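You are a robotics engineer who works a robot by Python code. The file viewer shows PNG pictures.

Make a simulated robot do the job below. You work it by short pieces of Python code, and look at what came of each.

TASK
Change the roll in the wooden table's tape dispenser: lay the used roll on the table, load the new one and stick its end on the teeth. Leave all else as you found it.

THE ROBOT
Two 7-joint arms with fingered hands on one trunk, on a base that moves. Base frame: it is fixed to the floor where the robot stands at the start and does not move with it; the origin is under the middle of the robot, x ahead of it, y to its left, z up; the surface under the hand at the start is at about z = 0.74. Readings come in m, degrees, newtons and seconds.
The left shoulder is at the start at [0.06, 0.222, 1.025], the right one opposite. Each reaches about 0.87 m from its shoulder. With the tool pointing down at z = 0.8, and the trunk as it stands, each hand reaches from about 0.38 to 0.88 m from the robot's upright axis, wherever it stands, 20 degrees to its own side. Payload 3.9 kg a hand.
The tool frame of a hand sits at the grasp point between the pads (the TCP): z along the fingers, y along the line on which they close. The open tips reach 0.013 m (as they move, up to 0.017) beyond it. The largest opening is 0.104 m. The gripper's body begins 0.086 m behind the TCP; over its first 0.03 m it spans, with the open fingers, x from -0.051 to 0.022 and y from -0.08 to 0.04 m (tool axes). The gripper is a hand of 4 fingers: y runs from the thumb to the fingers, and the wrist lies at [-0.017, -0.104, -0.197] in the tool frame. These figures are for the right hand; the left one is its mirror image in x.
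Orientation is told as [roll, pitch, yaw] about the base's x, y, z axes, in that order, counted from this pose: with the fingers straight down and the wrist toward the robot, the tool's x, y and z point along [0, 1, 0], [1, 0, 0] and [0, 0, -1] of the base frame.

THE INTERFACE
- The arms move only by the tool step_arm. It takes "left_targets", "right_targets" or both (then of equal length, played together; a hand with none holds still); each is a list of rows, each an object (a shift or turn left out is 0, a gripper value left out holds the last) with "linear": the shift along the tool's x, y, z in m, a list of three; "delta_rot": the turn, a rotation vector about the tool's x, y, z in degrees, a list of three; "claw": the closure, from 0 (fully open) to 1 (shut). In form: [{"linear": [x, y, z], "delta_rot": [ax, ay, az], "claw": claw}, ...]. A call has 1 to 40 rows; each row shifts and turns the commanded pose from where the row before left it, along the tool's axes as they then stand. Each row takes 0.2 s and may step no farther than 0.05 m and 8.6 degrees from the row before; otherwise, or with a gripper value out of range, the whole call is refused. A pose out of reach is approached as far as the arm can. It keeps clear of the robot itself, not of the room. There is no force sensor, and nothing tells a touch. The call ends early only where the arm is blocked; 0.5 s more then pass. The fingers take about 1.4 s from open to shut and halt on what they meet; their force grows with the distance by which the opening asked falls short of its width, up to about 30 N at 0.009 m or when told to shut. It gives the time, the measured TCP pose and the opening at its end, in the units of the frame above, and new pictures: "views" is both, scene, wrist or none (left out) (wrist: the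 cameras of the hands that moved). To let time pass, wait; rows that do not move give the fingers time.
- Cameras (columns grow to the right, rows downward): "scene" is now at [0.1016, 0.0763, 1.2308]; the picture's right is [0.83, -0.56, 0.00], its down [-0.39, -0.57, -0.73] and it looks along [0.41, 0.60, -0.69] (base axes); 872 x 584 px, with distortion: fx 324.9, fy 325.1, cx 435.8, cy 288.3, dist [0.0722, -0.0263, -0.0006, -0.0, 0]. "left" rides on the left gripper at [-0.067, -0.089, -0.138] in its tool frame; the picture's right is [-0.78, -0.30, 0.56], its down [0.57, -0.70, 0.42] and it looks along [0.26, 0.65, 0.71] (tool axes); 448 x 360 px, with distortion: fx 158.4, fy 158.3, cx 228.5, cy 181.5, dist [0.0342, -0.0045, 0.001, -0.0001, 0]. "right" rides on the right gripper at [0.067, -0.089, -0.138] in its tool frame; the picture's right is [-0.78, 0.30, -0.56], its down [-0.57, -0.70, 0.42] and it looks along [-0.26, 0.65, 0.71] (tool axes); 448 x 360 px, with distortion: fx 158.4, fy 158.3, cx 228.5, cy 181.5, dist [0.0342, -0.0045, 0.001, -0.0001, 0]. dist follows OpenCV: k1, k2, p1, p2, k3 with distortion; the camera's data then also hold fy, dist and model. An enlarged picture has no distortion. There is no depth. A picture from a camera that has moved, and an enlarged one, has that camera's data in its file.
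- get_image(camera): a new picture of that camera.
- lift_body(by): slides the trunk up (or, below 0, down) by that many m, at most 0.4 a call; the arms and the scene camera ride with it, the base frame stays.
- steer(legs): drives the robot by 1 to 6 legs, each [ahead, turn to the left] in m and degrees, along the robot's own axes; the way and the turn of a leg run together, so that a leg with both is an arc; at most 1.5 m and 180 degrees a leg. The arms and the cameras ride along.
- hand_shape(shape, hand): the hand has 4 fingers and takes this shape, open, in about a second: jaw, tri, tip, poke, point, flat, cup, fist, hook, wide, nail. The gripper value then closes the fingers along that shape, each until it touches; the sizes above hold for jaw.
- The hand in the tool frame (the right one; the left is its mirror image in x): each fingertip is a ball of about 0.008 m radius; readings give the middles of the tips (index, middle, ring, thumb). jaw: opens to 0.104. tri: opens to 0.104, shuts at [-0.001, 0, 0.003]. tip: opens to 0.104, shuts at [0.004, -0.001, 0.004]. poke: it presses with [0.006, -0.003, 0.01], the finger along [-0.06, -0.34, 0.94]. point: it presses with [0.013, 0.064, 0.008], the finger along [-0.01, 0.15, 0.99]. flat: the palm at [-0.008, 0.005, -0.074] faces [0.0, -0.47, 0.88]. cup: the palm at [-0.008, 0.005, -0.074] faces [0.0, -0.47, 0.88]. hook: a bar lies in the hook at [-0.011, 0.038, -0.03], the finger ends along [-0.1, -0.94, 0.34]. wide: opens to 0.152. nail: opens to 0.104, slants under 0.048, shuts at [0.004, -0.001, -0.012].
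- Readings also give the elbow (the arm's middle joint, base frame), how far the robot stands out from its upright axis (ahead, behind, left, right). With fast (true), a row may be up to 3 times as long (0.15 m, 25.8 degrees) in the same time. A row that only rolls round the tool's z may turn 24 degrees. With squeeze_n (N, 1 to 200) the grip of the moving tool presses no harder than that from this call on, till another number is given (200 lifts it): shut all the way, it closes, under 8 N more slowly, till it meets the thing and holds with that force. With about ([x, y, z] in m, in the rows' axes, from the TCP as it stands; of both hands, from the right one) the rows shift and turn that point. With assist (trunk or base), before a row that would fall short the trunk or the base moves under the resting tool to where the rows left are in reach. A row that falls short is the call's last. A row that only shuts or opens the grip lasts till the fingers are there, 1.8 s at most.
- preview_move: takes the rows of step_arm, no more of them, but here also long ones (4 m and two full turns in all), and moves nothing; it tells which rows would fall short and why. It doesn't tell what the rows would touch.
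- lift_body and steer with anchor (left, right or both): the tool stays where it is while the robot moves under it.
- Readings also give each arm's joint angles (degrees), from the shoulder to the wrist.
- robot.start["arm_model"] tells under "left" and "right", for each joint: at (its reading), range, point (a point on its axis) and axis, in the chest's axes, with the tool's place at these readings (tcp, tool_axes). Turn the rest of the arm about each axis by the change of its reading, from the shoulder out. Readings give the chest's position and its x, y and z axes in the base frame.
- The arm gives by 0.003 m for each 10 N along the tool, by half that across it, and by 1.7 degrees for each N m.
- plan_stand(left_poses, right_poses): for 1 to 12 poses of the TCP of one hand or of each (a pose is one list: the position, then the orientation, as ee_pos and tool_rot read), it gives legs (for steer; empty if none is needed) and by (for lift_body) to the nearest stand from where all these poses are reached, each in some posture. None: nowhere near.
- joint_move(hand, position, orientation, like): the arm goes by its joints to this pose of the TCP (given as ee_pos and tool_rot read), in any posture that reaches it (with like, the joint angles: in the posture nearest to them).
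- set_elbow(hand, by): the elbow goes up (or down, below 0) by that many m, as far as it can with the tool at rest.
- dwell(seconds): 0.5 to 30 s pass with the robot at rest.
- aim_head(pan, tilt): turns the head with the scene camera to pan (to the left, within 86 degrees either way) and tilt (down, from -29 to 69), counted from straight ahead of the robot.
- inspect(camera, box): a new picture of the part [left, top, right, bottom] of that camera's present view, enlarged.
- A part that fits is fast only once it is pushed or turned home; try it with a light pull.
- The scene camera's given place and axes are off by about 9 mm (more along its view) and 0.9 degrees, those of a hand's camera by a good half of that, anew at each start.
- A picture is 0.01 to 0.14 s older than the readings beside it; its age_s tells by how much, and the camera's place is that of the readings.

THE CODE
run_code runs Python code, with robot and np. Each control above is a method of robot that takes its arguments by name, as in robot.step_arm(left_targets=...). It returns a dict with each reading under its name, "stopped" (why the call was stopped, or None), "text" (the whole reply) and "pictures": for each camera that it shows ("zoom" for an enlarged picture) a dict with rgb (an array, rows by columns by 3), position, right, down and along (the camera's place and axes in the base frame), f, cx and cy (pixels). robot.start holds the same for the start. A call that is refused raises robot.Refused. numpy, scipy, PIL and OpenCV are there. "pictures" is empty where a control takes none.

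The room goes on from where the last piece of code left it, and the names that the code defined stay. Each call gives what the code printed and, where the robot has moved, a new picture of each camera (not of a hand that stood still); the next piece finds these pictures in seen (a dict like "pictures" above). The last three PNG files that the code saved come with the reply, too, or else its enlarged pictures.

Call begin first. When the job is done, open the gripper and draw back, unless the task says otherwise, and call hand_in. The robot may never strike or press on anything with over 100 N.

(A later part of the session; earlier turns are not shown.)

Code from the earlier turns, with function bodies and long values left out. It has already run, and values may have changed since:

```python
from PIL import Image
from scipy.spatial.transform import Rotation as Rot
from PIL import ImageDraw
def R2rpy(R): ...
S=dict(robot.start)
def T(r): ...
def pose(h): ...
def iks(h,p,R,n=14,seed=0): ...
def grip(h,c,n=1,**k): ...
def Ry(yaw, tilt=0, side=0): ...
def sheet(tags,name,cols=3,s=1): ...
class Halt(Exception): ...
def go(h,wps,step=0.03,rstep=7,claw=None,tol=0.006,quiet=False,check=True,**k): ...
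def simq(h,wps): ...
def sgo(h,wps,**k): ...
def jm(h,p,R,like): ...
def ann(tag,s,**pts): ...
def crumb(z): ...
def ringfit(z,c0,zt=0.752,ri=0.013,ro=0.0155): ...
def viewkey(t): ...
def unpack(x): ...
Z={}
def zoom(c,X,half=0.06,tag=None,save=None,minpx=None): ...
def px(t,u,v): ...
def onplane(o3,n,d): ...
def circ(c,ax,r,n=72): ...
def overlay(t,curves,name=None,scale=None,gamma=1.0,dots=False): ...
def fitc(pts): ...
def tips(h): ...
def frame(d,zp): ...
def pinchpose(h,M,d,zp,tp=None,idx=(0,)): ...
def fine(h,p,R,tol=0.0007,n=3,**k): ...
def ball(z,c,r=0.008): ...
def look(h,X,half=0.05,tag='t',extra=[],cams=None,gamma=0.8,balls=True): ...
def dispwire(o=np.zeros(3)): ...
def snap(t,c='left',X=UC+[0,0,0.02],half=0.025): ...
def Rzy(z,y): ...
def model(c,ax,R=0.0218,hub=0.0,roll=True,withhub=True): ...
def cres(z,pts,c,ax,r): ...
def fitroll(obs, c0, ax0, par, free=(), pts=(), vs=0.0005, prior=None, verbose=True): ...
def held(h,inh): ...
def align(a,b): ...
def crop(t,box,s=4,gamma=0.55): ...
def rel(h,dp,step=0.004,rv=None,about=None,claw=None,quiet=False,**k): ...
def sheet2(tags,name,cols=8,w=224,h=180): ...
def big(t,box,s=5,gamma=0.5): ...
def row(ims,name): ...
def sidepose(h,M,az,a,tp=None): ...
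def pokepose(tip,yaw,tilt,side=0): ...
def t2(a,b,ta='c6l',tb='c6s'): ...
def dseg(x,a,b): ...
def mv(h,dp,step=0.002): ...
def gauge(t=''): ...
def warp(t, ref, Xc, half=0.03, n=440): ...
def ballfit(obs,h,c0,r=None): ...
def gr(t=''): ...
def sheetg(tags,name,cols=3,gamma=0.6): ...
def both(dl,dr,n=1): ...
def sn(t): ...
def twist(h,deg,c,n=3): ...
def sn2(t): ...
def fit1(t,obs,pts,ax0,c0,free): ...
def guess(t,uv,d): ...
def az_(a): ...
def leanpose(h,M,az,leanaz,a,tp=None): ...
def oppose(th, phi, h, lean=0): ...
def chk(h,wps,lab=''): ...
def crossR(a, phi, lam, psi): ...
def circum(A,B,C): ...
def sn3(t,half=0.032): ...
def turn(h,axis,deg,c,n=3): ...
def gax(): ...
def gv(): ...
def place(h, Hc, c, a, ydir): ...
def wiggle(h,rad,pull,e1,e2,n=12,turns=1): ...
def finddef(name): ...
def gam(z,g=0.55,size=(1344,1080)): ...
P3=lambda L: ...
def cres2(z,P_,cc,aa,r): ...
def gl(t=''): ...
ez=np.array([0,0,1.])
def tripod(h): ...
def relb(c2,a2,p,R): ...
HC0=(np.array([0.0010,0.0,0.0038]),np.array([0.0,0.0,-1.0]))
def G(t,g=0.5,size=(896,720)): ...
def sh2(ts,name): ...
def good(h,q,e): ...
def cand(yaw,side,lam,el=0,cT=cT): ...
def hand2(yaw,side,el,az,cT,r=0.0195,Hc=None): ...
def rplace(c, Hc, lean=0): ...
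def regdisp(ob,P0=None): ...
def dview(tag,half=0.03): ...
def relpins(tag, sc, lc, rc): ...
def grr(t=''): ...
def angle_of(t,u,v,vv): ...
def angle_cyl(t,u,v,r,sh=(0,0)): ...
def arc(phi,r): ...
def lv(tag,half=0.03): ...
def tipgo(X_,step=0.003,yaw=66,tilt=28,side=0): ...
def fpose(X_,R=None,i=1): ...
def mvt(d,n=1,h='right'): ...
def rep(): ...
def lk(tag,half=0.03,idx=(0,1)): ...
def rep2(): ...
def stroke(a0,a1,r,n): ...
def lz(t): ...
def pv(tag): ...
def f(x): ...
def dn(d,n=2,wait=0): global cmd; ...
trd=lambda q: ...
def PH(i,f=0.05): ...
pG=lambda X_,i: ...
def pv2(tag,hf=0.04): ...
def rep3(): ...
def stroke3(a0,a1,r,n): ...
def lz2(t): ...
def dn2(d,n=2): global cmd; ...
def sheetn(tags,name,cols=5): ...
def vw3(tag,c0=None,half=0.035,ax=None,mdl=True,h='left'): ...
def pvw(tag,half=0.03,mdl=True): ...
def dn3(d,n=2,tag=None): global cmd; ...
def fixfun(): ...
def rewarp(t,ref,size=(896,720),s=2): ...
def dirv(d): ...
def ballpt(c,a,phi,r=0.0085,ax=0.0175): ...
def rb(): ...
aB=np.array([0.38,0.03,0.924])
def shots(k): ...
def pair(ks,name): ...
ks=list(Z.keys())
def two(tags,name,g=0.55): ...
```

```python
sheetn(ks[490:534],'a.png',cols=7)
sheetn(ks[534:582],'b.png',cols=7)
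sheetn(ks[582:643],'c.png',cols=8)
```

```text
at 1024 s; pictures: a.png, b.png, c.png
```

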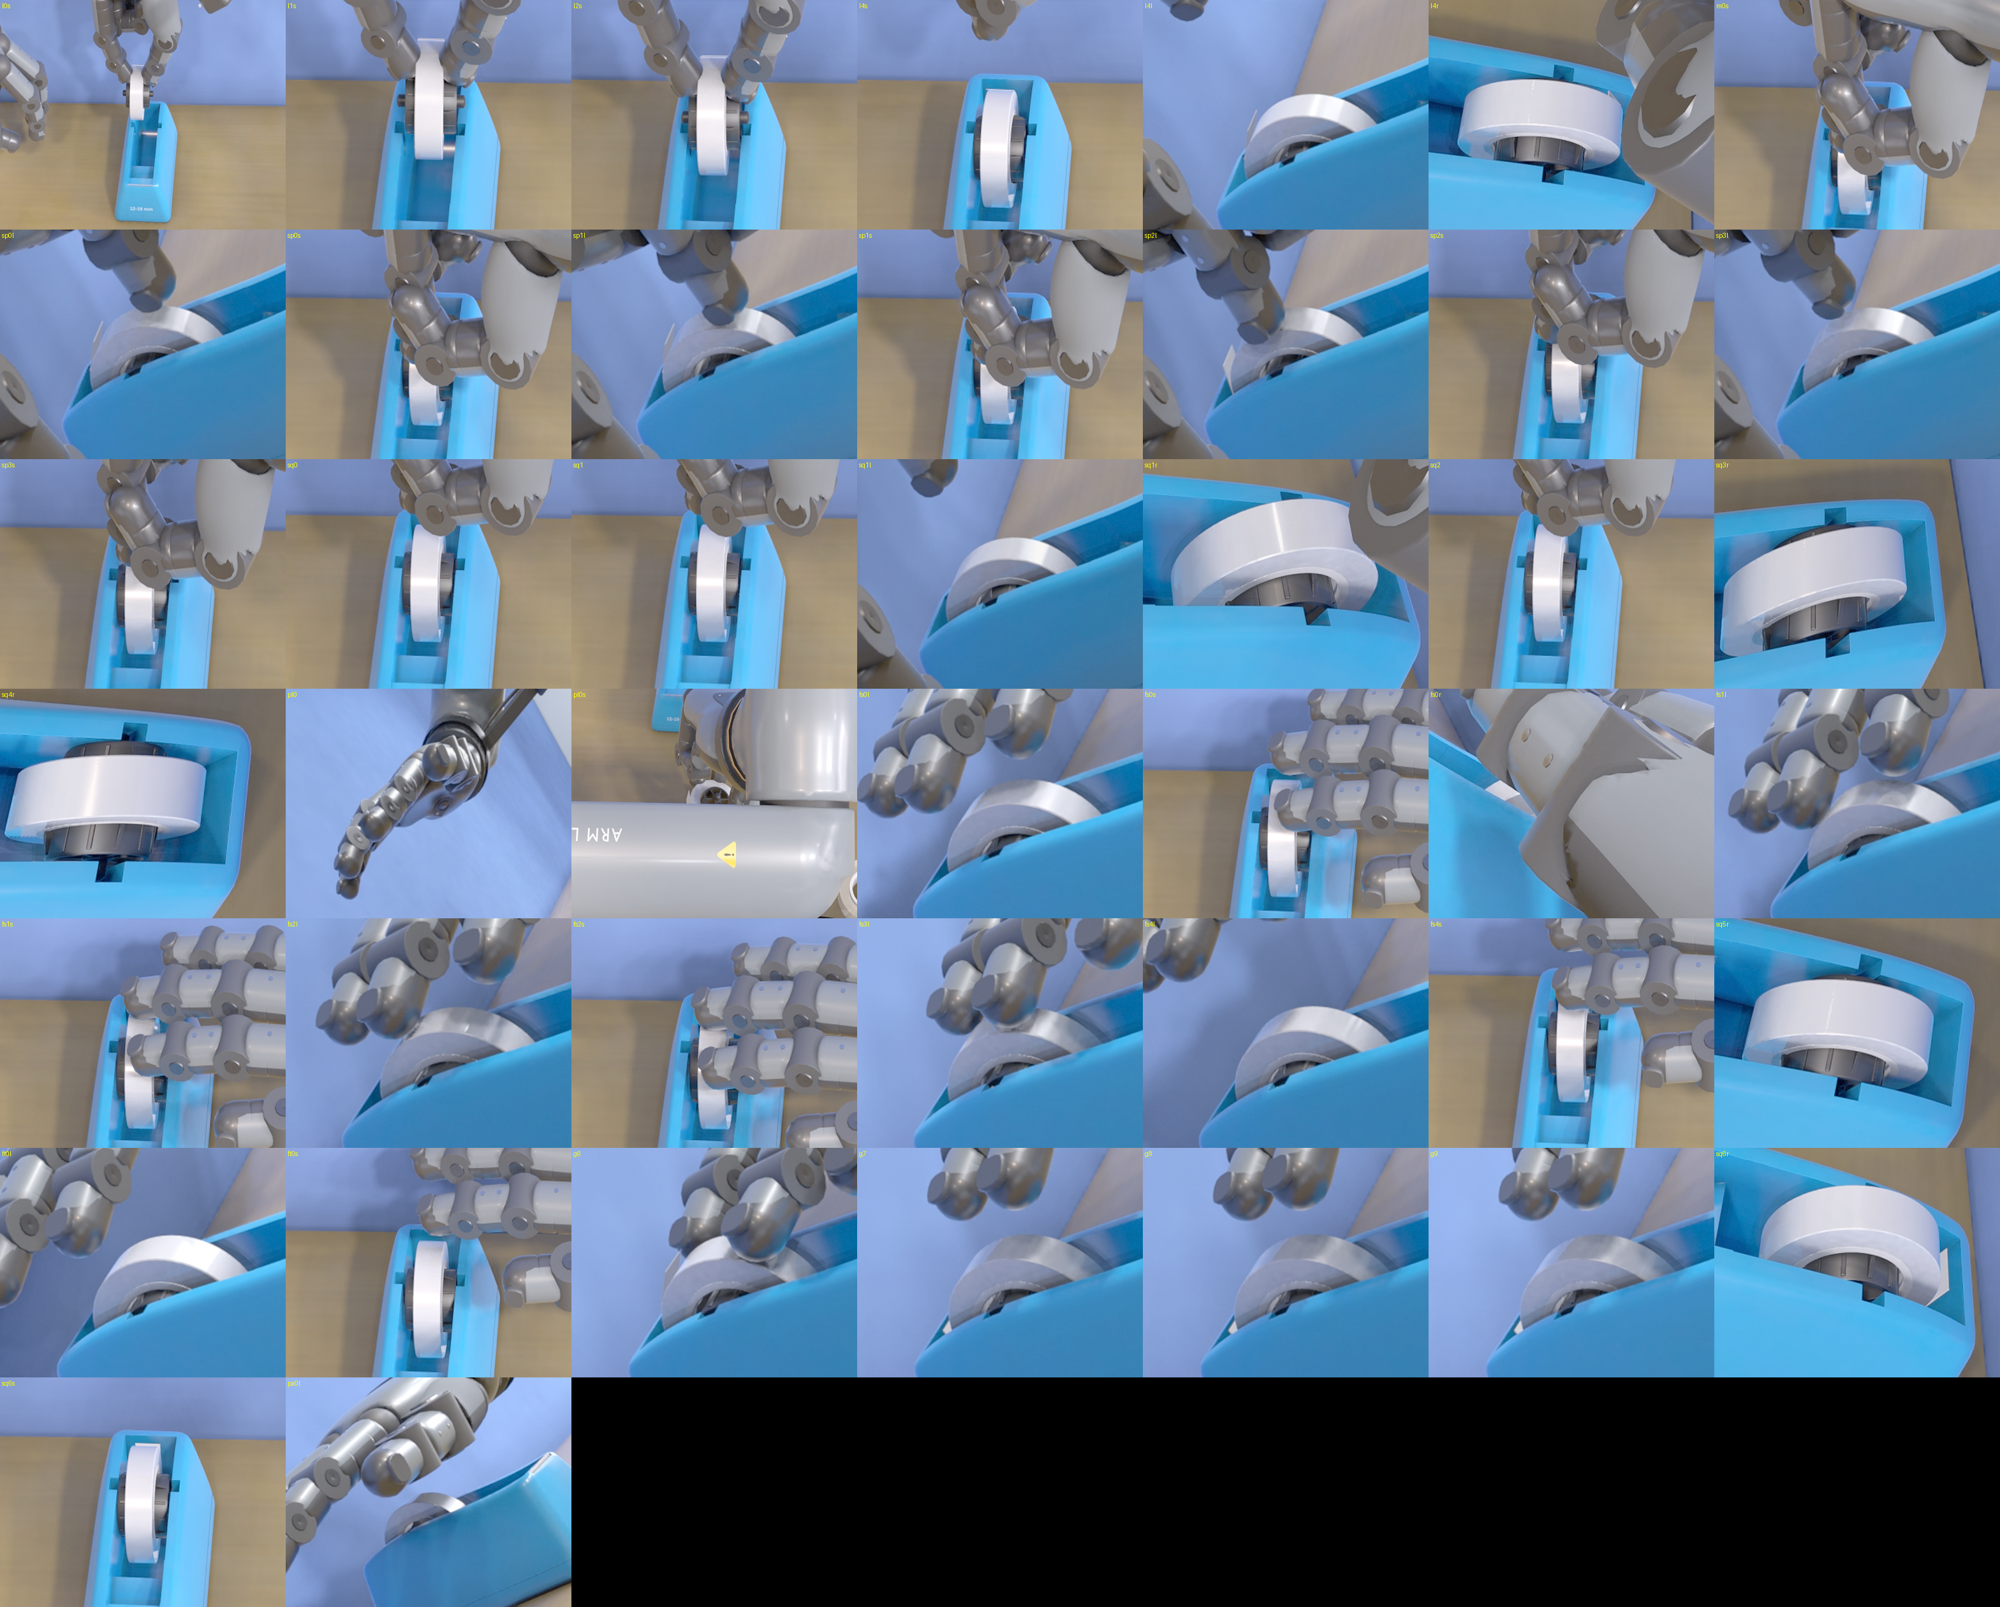

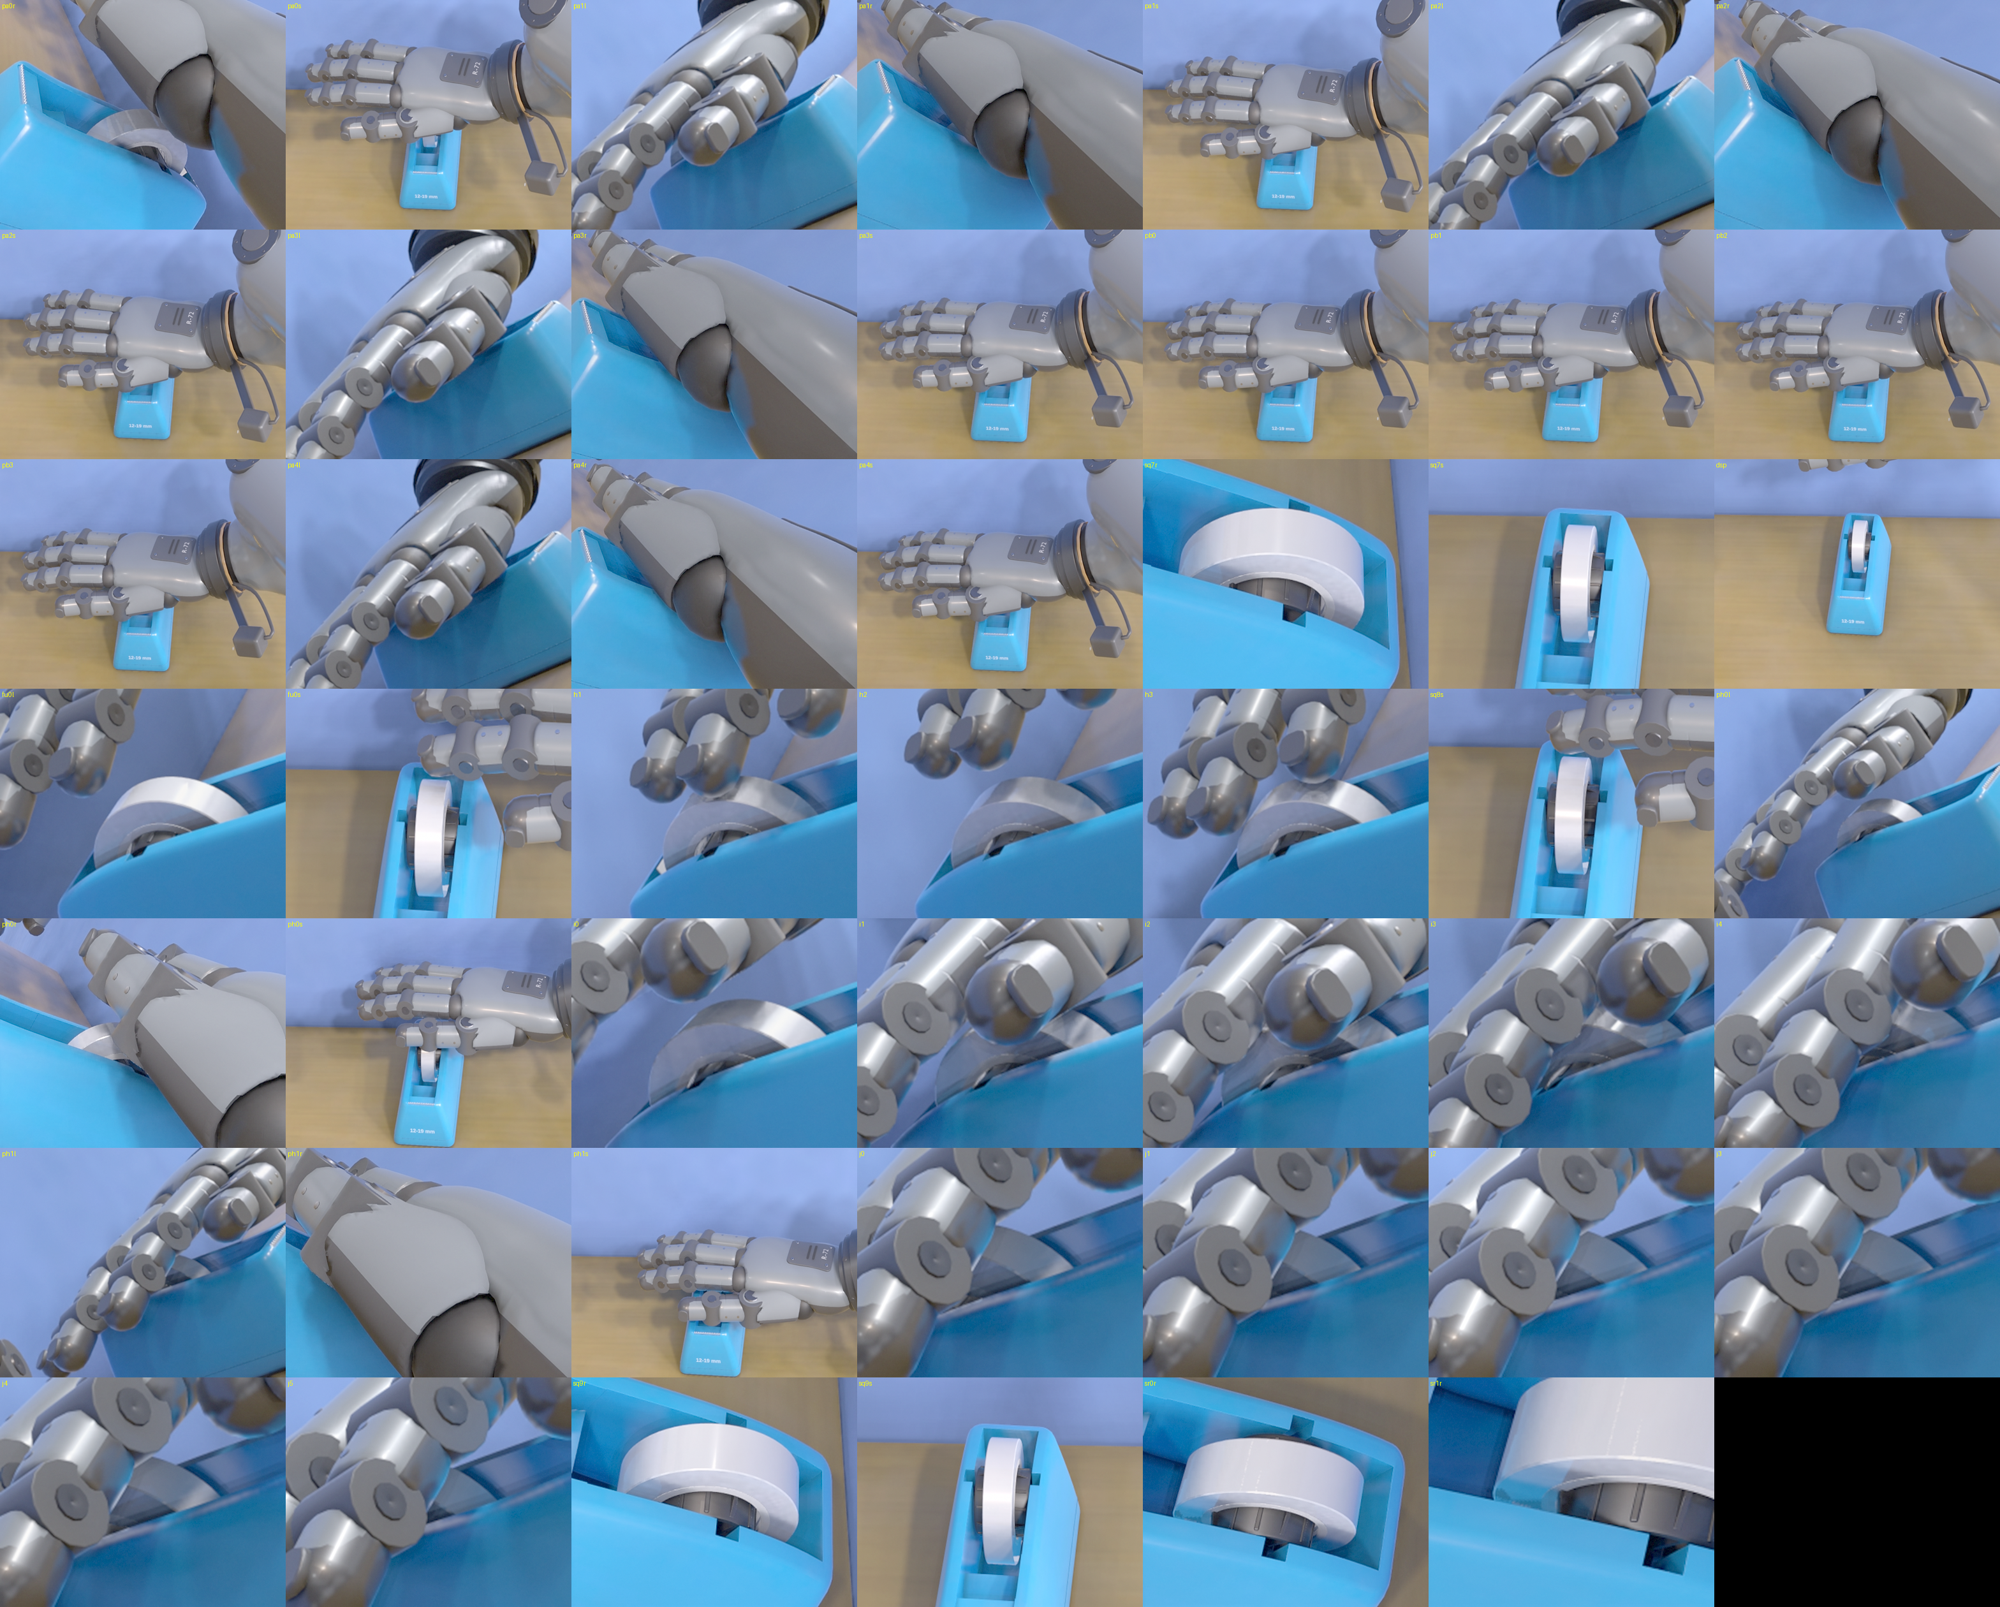

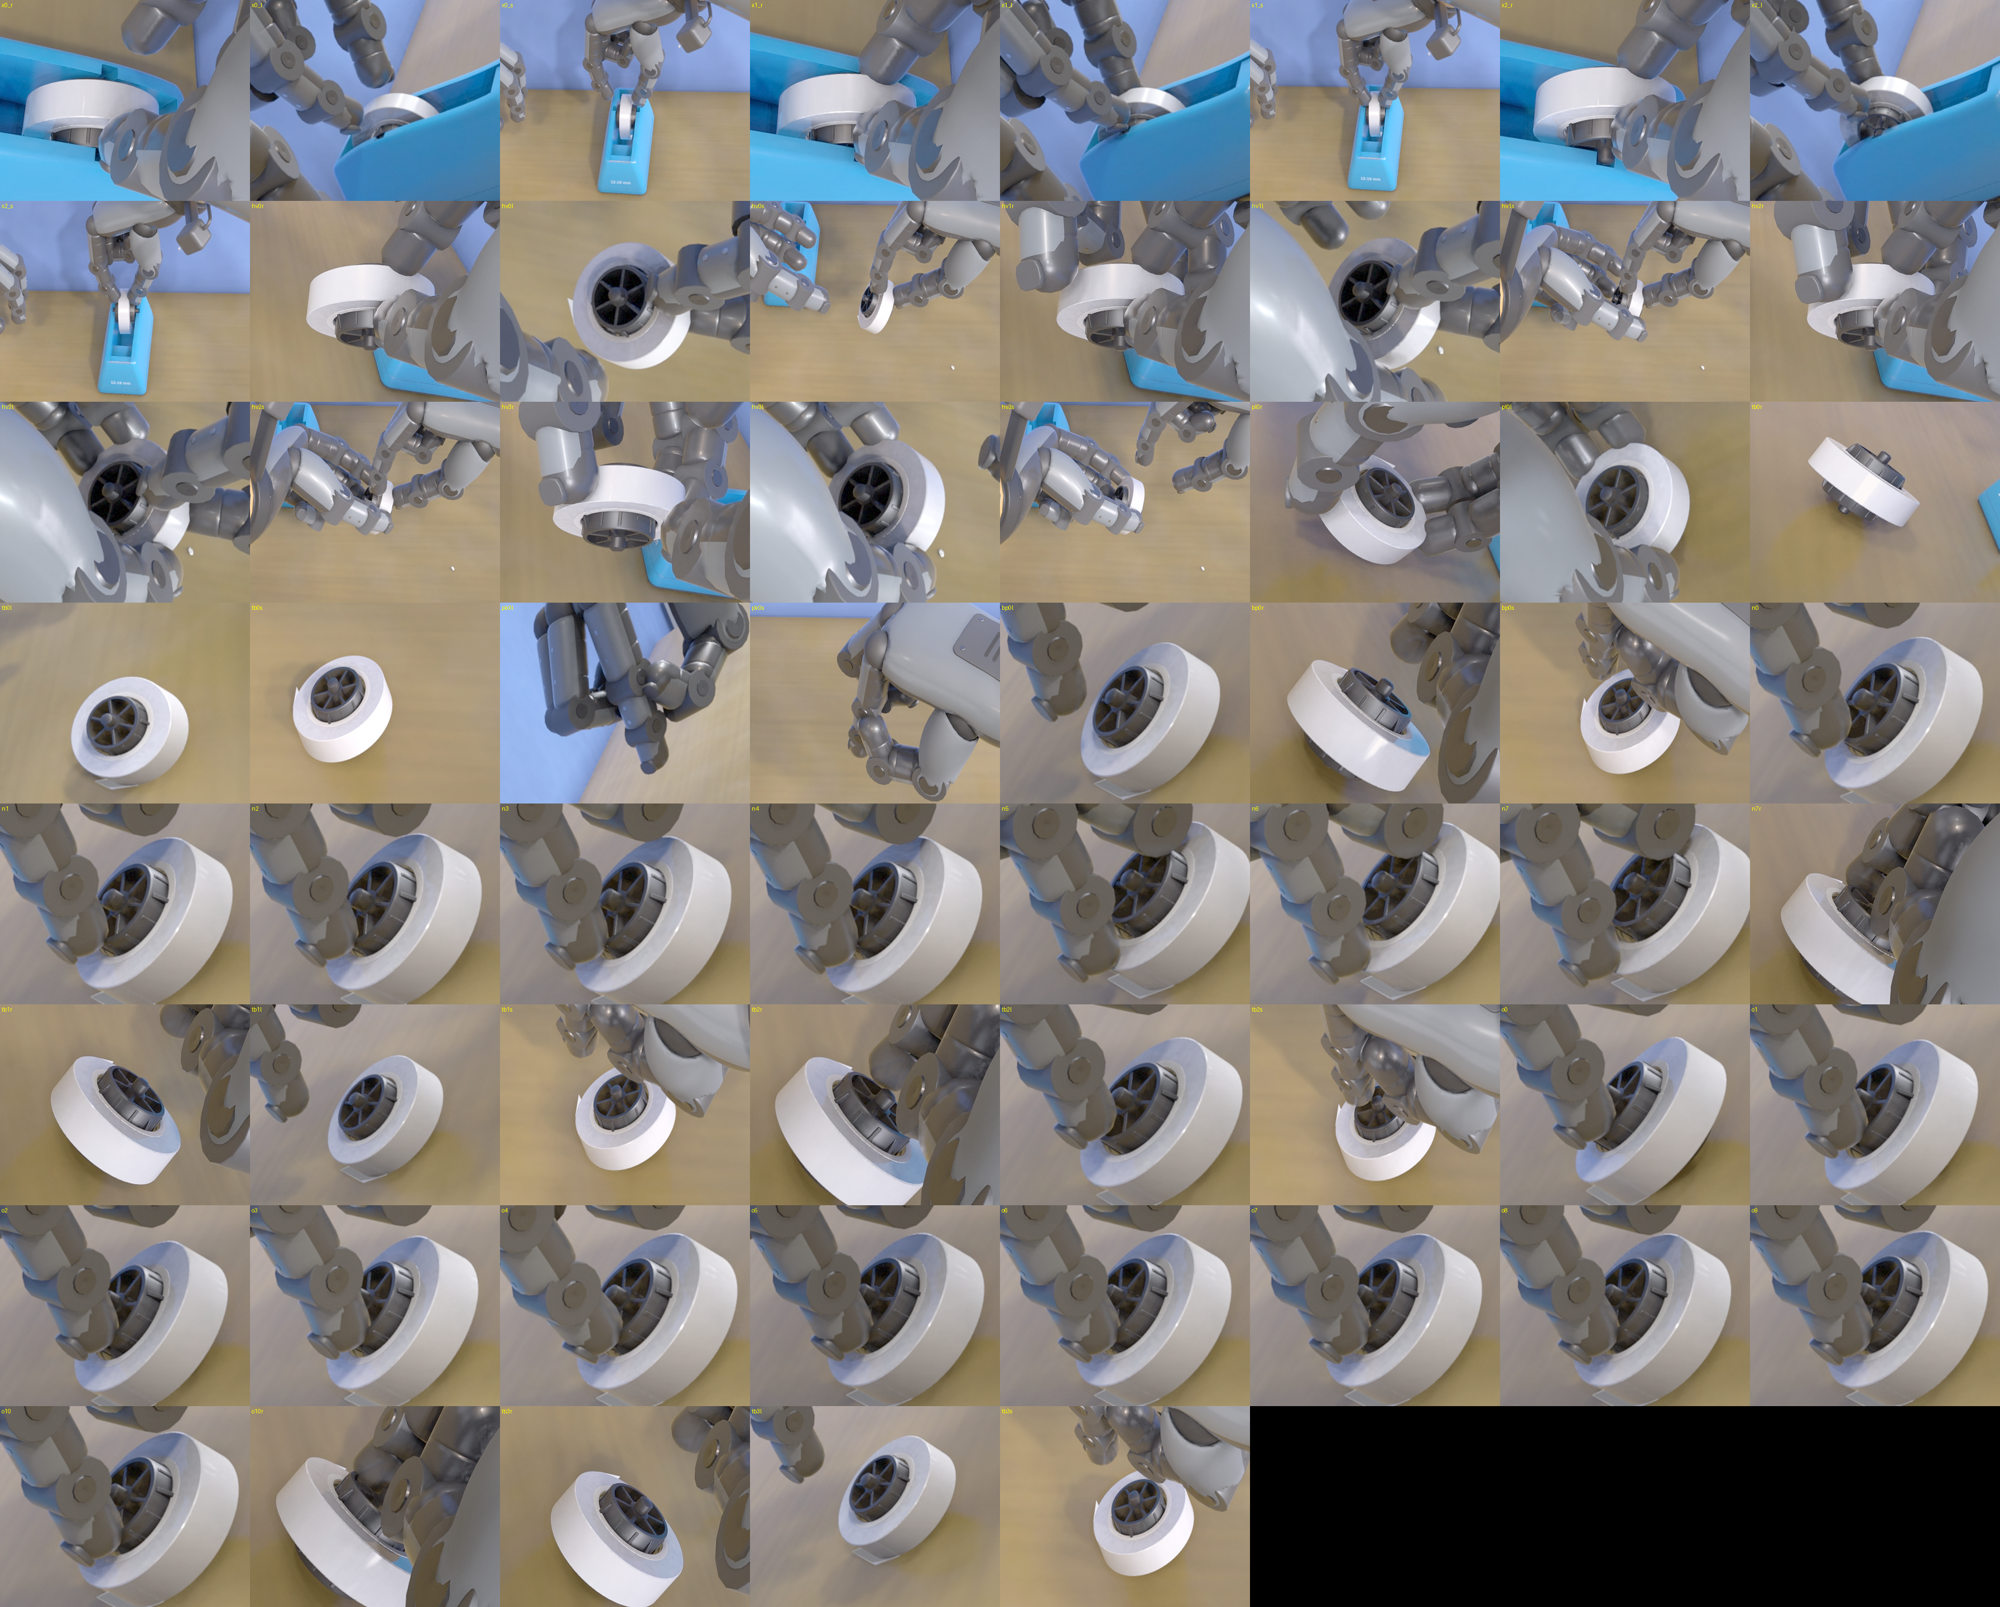

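```python
for t in ['q0','q1','q2','q3','q4','q5','q6','q7','pl0l','hv3l','v2l','v3_l','v4_l','v6l','v7_l','v8_l','y0l','u1l']:
    z=Z[t]; print(t,z['cam'],'L',np.round(z['L'][0],4),np.round(R2rpy(z['L'][1]),0),'R',np.round(z['R'][0],4),np.round(R2rpy(z['R'][1]),0),'gapL',round(np.linalg.norm(np.array(z['tipsL'][0])-z['tipsL'][3]),4))
cg=np.array([0.627,0.112,0.755])
z1=zoom('left',cg+aB*0.004,0.035,'t1',save='a.png',minpx=12)
z2=zoom('scene',cg,0.04,'t2',save='b.png',minpx=12)
z3=zoom('right',cg,0.035,'t3',save='c.png',minpx=12)
```

```text
q0 right L [ 0.677  -0.0763  0.9482] [  0.  -5. -35.] R [ 0.6762 -0.0346  0.8094] [77. 25. 18.] gapL 0.0543
q1 right L [ 0.6736 -0.0874  0.9293] [  0.  -5. -20.] R [ 0.6738 -0.0358  0.8123] [77. 26. 18.] gapL 0.0551
q2 right L [ 0.6756 -0.0923  0.9165] [-0. -5. -8.] R [ 0.6739 -0.0356  0.8121] [77. 26. 18.] gapL 0.0551
q3 right L [ 0.6746 -0.0939  0.8976] [  0.  -5. -25.] R [ 0.6739 -0.0354  0.8122] [77. 25. 18.] gapL 0.0551
q4 right L [ 0.6759 -0.0778  0.9469] [ -0.  -5. -35.] R [ 0.6738 -0.0356  0.8122] [77. 25. 18.] gapL 0.0551
q5 right L [ 0.6186 -0.0588  0.9111] [  0. -56. -80.] R [0.7039 0.0362 0.8922] [-12. -64.  98.] gapL 0.0543
q6 right L [ 0.6194 -0.0586  0.8892] [  0. -56. -80.] R [0.704  0.0364 0.8922] [-12. -64.  98.] gapL 0.054
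q7 right L [ 0.5989 -0.0592  0.9097] [  0. -56. -80.] R [0.704  0.0363 0.8923] [-12. -64.  98.] gapL 0.0543
pl0l left L [0.6556 0.1137 0.766 ] [16.  1. 15.] R [ 0.6797 -0.0027  0.7999] [  0. -30.  60.] gapL 0.0556
hv3l left L [0.661  0.0646 0.8524] [-55.  20.  15.] R [0.6622 0.0251 0.8972] [ 13. -31.  66.] gapL 0.0545
v2l left L [0.5241 0.0128 0.7738] [ -1.  -0. -57.] R [ 0.6353 -0.0462  0.8444] [77. 25. 18.] gapL 0.0385
v3_l left L [0.6362 0.0459 0.765 ] [  0.  -0. -80.] R [ 0.5993 -0.0607  0.8296] [ -0. -20.  80.] gapL 0.0526
v4_l left L [0.6359 0.0463 0.7611] [  0.  -0. -80.] R [ 0.5992 -0.0607  0.8297] [ -0. -20.  80.] gapL 0.0561
v6l left L [0.6746 0.0263 0.8323] [ -1. -56. -79.] R [ 0.6792 -0.0937  0.8326] [69. 25. 17.] gapL 0.0531
v7_l left L [0.6745 0.0261 0.8324] [ -1. -56. -79.] R [ 0.684  -0.0086  0.8265] [71. 26. 17.] gapL 0.055
v8_l left L [0.674  0.0263 0.8334] [ -1. -56. -79.] R [0.6786 0.0081 0.8183] [71. 26. 16.] gapL 0.0555
y0l left L [0.5246 0.0091 0.7717] [ -1.  -0. -57.] R [ 0.6332 -0.045   0.8468] [77. 25. 18.] gapL 0.0412
u1l left L [0.5081 0.0117 0.7733] [ 19.  -9. -59.] R [ 0.6355 -0.0463  0.8443] [77. 25. 18.] gapL 0.0417
at 1024 s; pictures: a.png, b.png, c.png
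```

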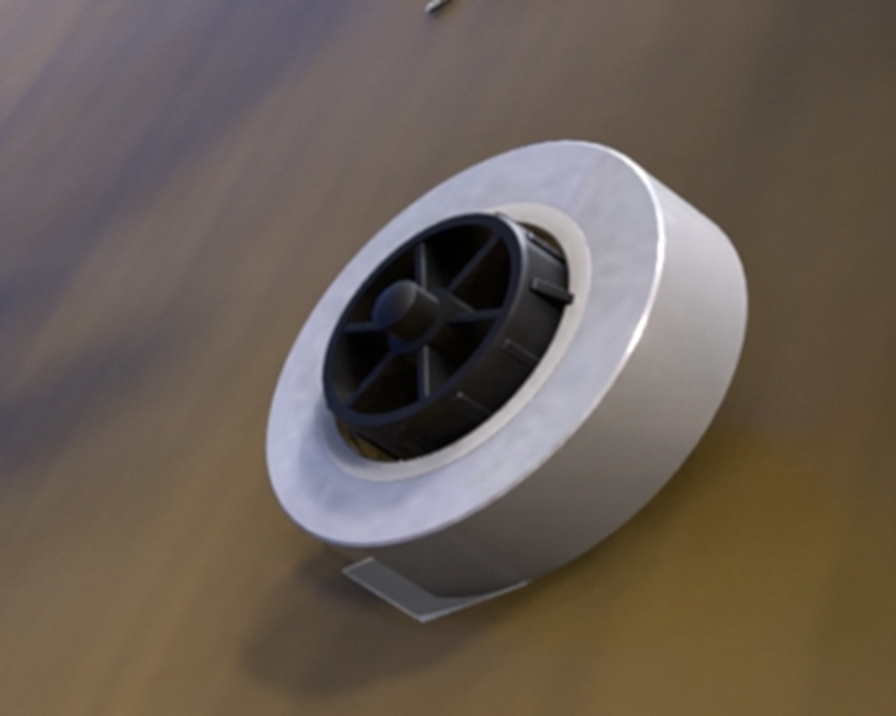

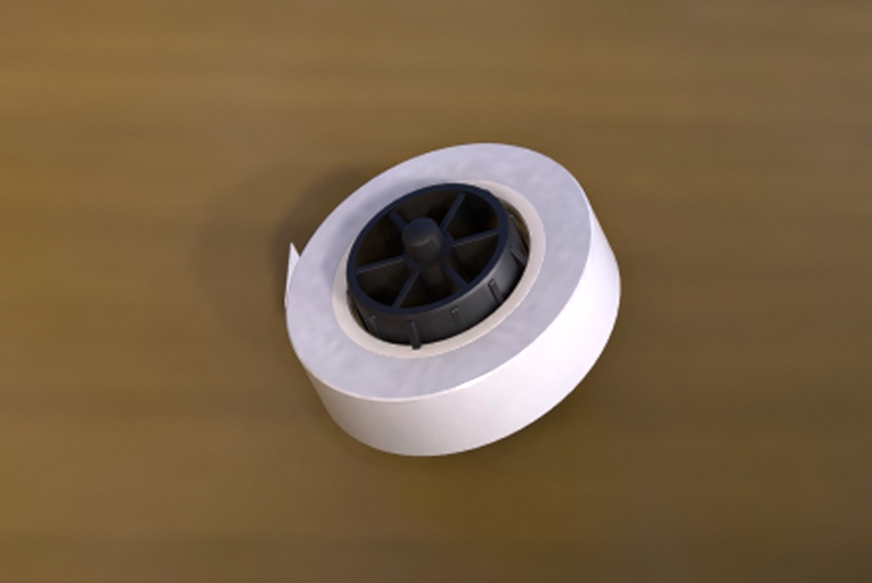

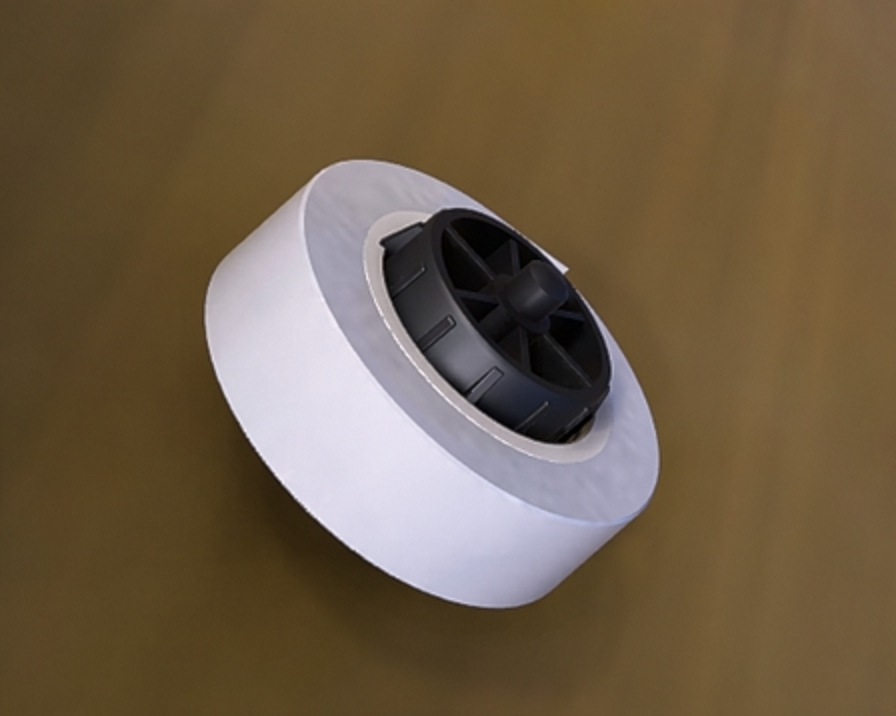

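```python
obs=[('t1','0.006','R',[(570,140),(640,175),(662,240),(635,340),(560,445),(450,520),(350,545),(280,500),(268,430),(320,305),(450,185)]),
     ('t1','-0.006','R',[(735,250),(746,320),(715,405),(640,510),(550,570)]),
     ('t3','0.006','R',[(355,160),(305,195),(315,280),(380,380),(480,475),(590,522),(650,495),(655,440),(420,180)]),
     ('t3','-0.006','R',[(207,300),(225,390),(290,490),(390,575),(490,607)])]
c_,a_,p_=fitroll(obs,cg,[0.24,0.3,0.924],{'R':0.0222})
print('tilt',np.degrees(np.arccos(a_[2])),'az',np.degrees(np.arctan2(a_[1],a_[0])))
cB,aB=c_,a_
go('right',[(np.array([0.66,0.03,0.86]),T([0,-22,70])),(np.array([0.66,-0.14,0.87]),T([0,-22,50]))],step=0.02)
```

```text
c [0.6274 0.1094 0.7546] ax [0.1747 0.331  0.9273] {} rms 1.48 sd [0.47 0.99 0.44 0.17 0.22] {'t1': array([ 0.6, -1.7,  0.2]), 't3': array([-0.6,  1.7, -0.2])}
tilt 21.97669981930452 az 62.17342578006061
right pos [ 0.6582 -0.1385  0.8678] rpy [  0.3 -21.9  49.6] gap 0.0 q [20.8, 94.2, -38.4, 126.5, 111.0, -15.2, -31.2] elbow [ 0.2697 -0.4284  1.1466] t 1027.4
at 1027 s; pictures: scene, right
```

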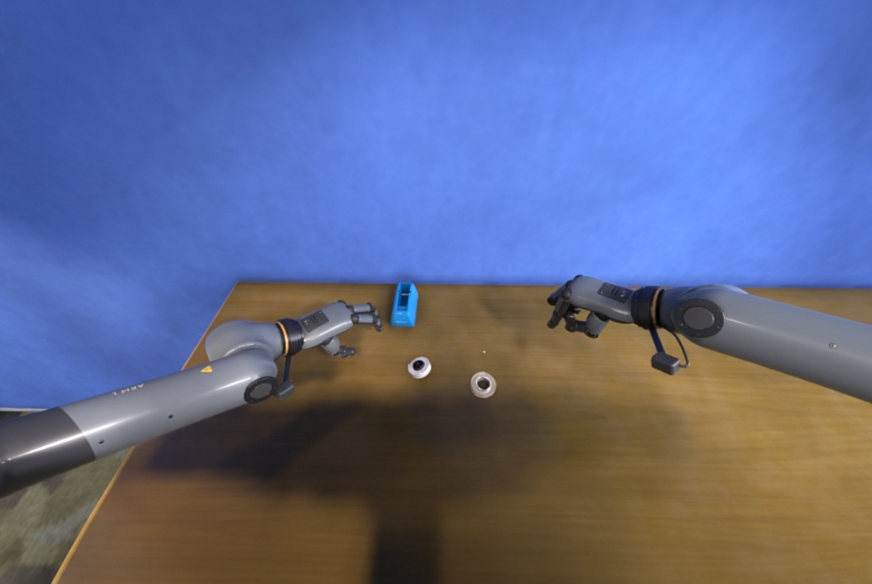

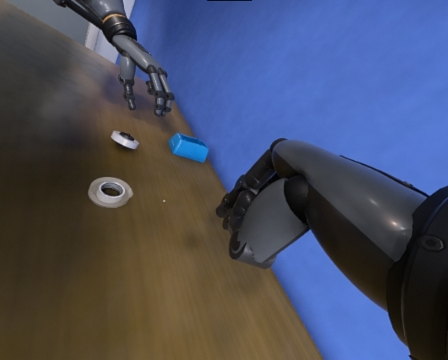

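```python
CAMP={'left':np.array([-0.067,-0.089,-0.138]),'right':np.array([0.067,-0.089,-0.138])}
CAMR={'left':np.array([[-0.78,-0.30,0.56],[0.57,-0.70,0.42],[0.26,0.65,0.71]]),'right':np.array([[-0.78,0.30,-0.56],[-0.57,-0.70,0.42],[-0.26,0.65,0.71]])}
def campose(h,X,dvec,dist,yaws,minz=0.79,top=6):
    out=[]; sg=1 if h=='left' else -1
    tp=np.array(S[h+'_fingertips']); pts=np.vstack([tp,[[0,-0.075,-0.06],[sg*0.05,0.0,-0.1],[-sg*0.025,-0.08,-0.09],[sg*0.017,-0.104,-0.197]]])
    C=X+dvec*dist
    for yw in yaws:
        for pt in range(-85,-9,5):
            for rl in range(-60,61,10):
                R=T([rl,pt,yw]); p=C-R@CAMP[h]; d=CAMR[h]@(R.T@(-dvec))
                if d[2]<=0.05: continue
                u,v=158*d[0]/d[2]*sg,158*d[1]/d[2]
                if not(-10<u<170 and -130<v<125): continue
                w=p+pts@R.T
                if w[:,2].min()<minz or w[-1,2]<0.82: continue
                out.append((abs(rl)*0.5+abs(pt+35)*0.5+np.hypot(u,v)*0.15,[rl,pt,yw],np.round([u,v]),p,w[:,2].min()))
    out.sort(key=lambda o:o[0]); return out[:top]
Xh=cB+aB*0.007
def rad(a,phi):
    k=np.cross(ez,a); s=np.linalg.norm(k); return Rot.from_rotvec(k/s*np.arcsin(s)).as_matrix()@dirv(phi)
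dv=aB+0.45*rad(aB,100); dv/=np.linalg.norm(dv); print(dv)
for o in campose('left',Xh,dv,0.075,range(-90,1,10)):
    print(o[1:]); chk('left',[(o[3]+[0,0,0.03],T(o[1])),(o[3],T(o[1]))])
```

```text
[0.077  0.6851 0.7244]
at 1027 s; pictures: none, as the robot has not moved
```

```python
for ph,k_,dist in [(100,0.45,0.09),(120,0.5,0.085),(140,0.5,0.085),(100,0.9,0.085),(140,0.9,0.08)]:
    dv=aB+k_*rad(aB,ph); dv/=np.linalg.norm(dv); print(ph,k_,dist,dv)
    for o in campose('left',Xh,dv,dist,range(-110,31,10),minz=0.765,top=3):
        print('   ',o[1:]); chk('left',[(o[3]+[0,0,0.03],T(o[1])),(o[3],T(o[1]))])
```

```text
100 0.45 0.09 [0.077  0.6851 0.7244]
    ([20, -35, -110], array([140.,  46.]), array([0.6932, 0.0096, 0.7899]), np.float64(0.7659303306005288))
 left [ 42.  31. -46.  80. 121. -53. -94.] err 0.0001 elb [0.43 0.41 0.96] maxflex 111.0 min|q6| 22.0
    ([20, -35, -100], array([164.,  28.]), array([0.7207, 0.0221, 0.7899]), np.float64(0.7659303306005287))
 left [ 39.  32. -44.  83. 115. -45. -88.] err 0.0001 elb [0.42 0.42 0.95] maxflex 112.0 min|q6| 18.0
    ([10, -45, -110], array([135., 102.]), array([0.6685, 0.0009, 0.8014]), np.float64(0.7724840510595108))
 left [  72.   34. -112.   67.   28.   60.   35.] err 0.0001 elb [0.5  0.38 1.06] maxflex 108.0 min|q6| 22.0
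120 0.5 0.085 [-0.0754  0.668   0.7403]
    ([10, -45, -100], array([134., 112.]), array([0.6846, 0.0043, 0.7991]), np.float64(0.7702189534384413))
 left [  68.   38. -106.   75.   31.   48.   31.] err 0.0 elb [0.48 0.41 1.06] maxflex 109.0 min|q6| 17.0
    ([20, -40, -110], array([138.,  93.]), array([0.6789, 0.0022, 0.7994]), np.float64(0.7729940684675212))
 left [  70.   40. -107.   78.   28.   46.   24.] err 0.0001 elb [0.49 0.41 1.07] maxflex 110.0 min|q6| 16.0
    ([10, -45, -90], array([159.,  97.]), array([0.7121, 0.0177, 0.7991]), np.float64(0.7702189534384413))
 left [  66.   42. -103.   80.   40.   40.   23.] err 0.0001 elb [0.48 0.43 1.06] maxflex 111.0 min|q6| 13.0
140 0.5 0.085 [-0.1895  0.5774  0.7941]
    ([20, -35, -100], array([141.,  92.]), array([0.6977, 0.0095, 0.7922]), np.float64(0.7682403753518263))
 left [ 39.  36. -49.  90. 116. -38. -85.] err 0.0002 elb [0.41 0.43 0.96] maxflex 114.0 min|q6| 15.0
    ([20, -35, -110], array([128., 113.]), array([ 0.6701, -0.003 ,  0.7922]), np.float64(0.7682403753518264))
 left [  73.   40. -110.   82.   29.   40.   23.] err 0.0 elb [0.49 0.41 1.08] maxflex 111.0 min|q6| 14.0
    ([20, -35, -90], array([158.,  74.]), array([0.7227, 0.0266, 0.7922]), np.float64(0.7682403753518264))
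 left [ 38.  38. -50.  93. 108. -28. -76.] err 0.0001 elb [0.41 0.44 0.96] maxflex 114.0 min|q6| 10.0
100 0.9 0.085 [-0.0042  0.8708  0.4915]
    ([10, -55, -110], array([87., 90.]), array([0.6605, 0.0113, 0.8045]), np.float64(0.771733386535181))
 left [  63.   33. -104.   62.   25.   68.   35.] err 0.0 elb [0.48 0.39 1.03] maxflex 106.0 min|q6| 25.0
    ([30, -40, -110], array([112.,  13.]), array([0.7054, 0.0262, 0.7942]), np.float64(0.767926335426042))
 left [  33.   30.  -37.   83.  121.  -51. -102.] err 0.0001 elb [0.4  0.41 0.93] maxflex 111.0 min|q6| 21.0
    ([10, -55, -100], array([113.,  72.]), array([0.6903, 0.0196, 0.8045]), np.float64(0.771733386535181))
 left [  62.   36. -102.   67.   31.   60.   31.] err 0.0 elb [0.47 0.41 1.03] maxflex 107.0 min|q6| 21.0
140 0.9 0.08 [-0.3874  0.6669  0.6365]
    ([30, -35, -100], array([105.,  68.]), array([0.7015, 0.0226, 0.7926]), np.float64(0.7688504691594763))
 left [ 34.  39. -48.  97. 112. -29. -89.] err 0.0002 elb [0.39 0.45 0.95] maxflex 115.0 min|q6| 11.0
    ([30, -35, -90], array([118.,  44.]), array([0.7246, 0.0428, 0.7926]), np.float64(0.7688504691594764))
 left [ 51.  49. -82.  99.  56.  11. -19.] err 0.0001 elb [0.43 0.47 1.02] maxflex 115.0 min|q6| 1.0
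    ([30, -35, -110], array([95., 94.]), array([0.6752, 0.0067, 0.7926]), np.float64(0.7688504691594763))
 left [  66.   45. -102.   90.   33.   32.    8.] err 0.0 elb [0.47 0.44 1.06] maxflex 113.0 min|q6| 11.0
at 1027 s; pictures: none, as the robot has not moved
```

```python
grip('left',0.38,1)
print(S['left_fingertips'],S['left_shape'])
aG=aB+0.15*(ez-aB); aG/=np.linalg.norm(aG)
pG,RG=place('left',HC0,cB+aB*0.001,aG,dirv(-28)); print(pG,R2rpy(RG))
print(pG+np.array(S['left_fingertips'])@RG.T)
p,R=pose('left')
wps=[(p+[0,0,0.04],R),(pG+aG*0.05,RG)]
chk('left',wps)
go('left',wps,step=0.02)
fine('left',pG+aG*0.022,RG,step=0.008)
look('left',cB,0.045,'pk',extra=model(cB,aB,0.0222,withhub=False),cams=['left','scene','right'])
```

```text
[[-0.01, 0.04, 0.0041], [0.0115, 0.041, 0.0037], [0.03, -0.0065, -0.0543], [0.0, -0.0412, 0.0032]] tri
[0.6277 0.1099 0.7595] [-18.7284  -0.0527 -27.9821]
[[0.658  0.0817 0.7588]
 [0.6685 0.0993 0.7523]
 [0.6434 0.1535 0.8012]
 [0.5908 0.1284 0.7564]]
 left [ 28.  53. -49. 123.  45. -54.  44.] err 0.0 elb [0.35 0.51 0.97] maxflex 125.0 min|q6| 5.0
left pos [0.6345 0.1246 0.8082] rpy [-18.8   0.1 -27.8] gap 0.0647 q [25.2, 49.4, -45.4, 123.3, 44.7, -57.5, 41.8] elbow [0.3442 0.5007 0.9535] t 1030.1
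left pos [0.6295 0.115  0.7803] rpy [-18.8   0.1 -28. ] gap 0.0647 q [23.6, 47.1, -47.8, 121.2, 40.8, -55.5, 41.8] elbow [0.3372 0.4925 0.9401] t 1032.6
at 1033 s; pictures: scene, left, a.png, b.png, c.png
```

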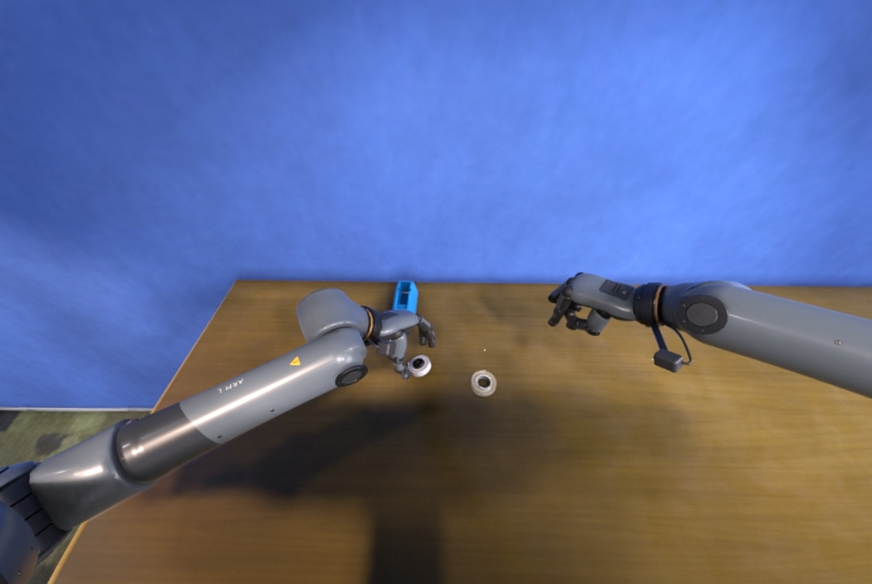

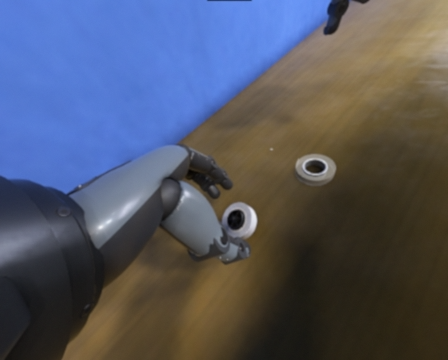

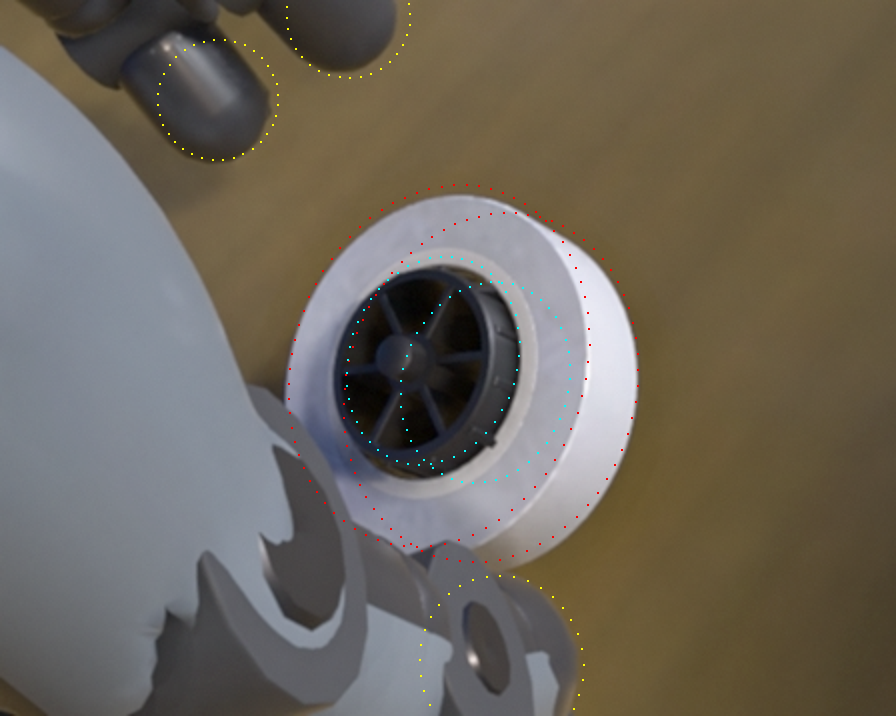

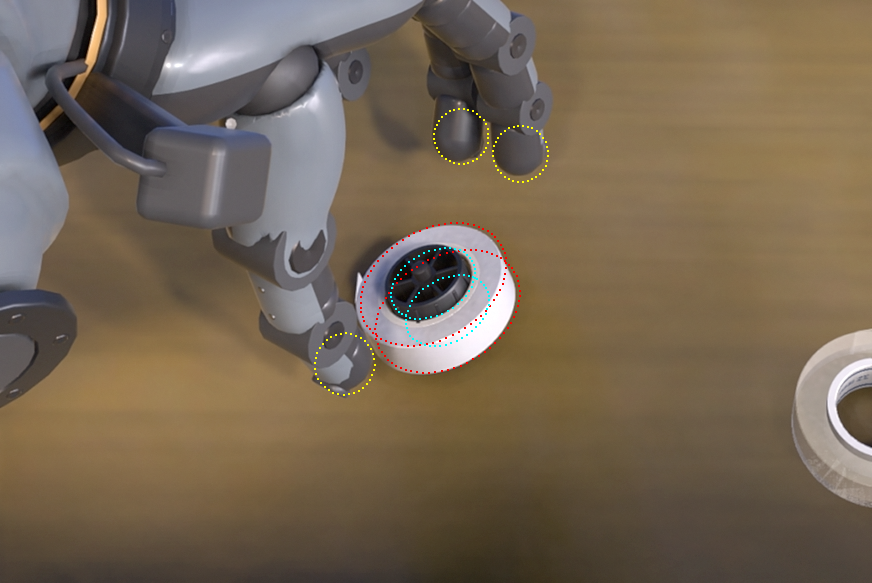

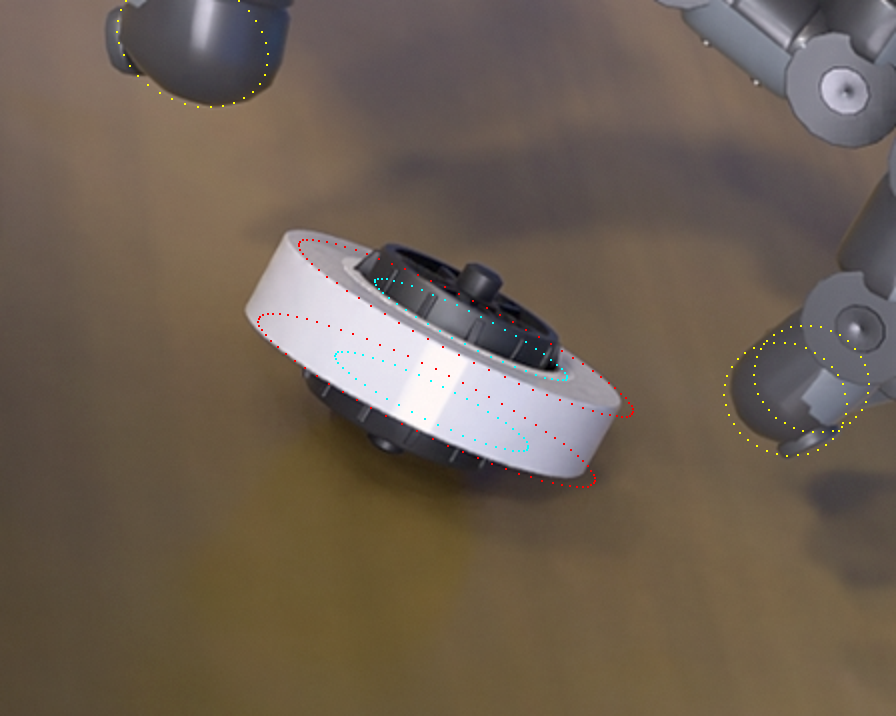

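```python
cB=cB+np.array([-0.0013,0.0003,0.0003])
pG,RG=place('left',HC0,cB+aB*0.0005,aG,dirv(-28))
fine('left',pG,RG,step=0.005)
grip('left',0.5,1)
look('left',cB,0.045,'pk',extra=model(cB,aB,0.0222,withhub=False),cams=['left','right'])
```

```text
left pos [0.6263 0.1096 0.7591] rpy [-18.9   0.1 -28. ] gap 0.0647 q [22.3, 45.3, -49.6, 118.9, 38.0, -53.4, 41.5] elbow [0.3311 0.4894 0.9316] t 1034.8
at 1036 s; pictures: scene, left, a.png, b.png
```

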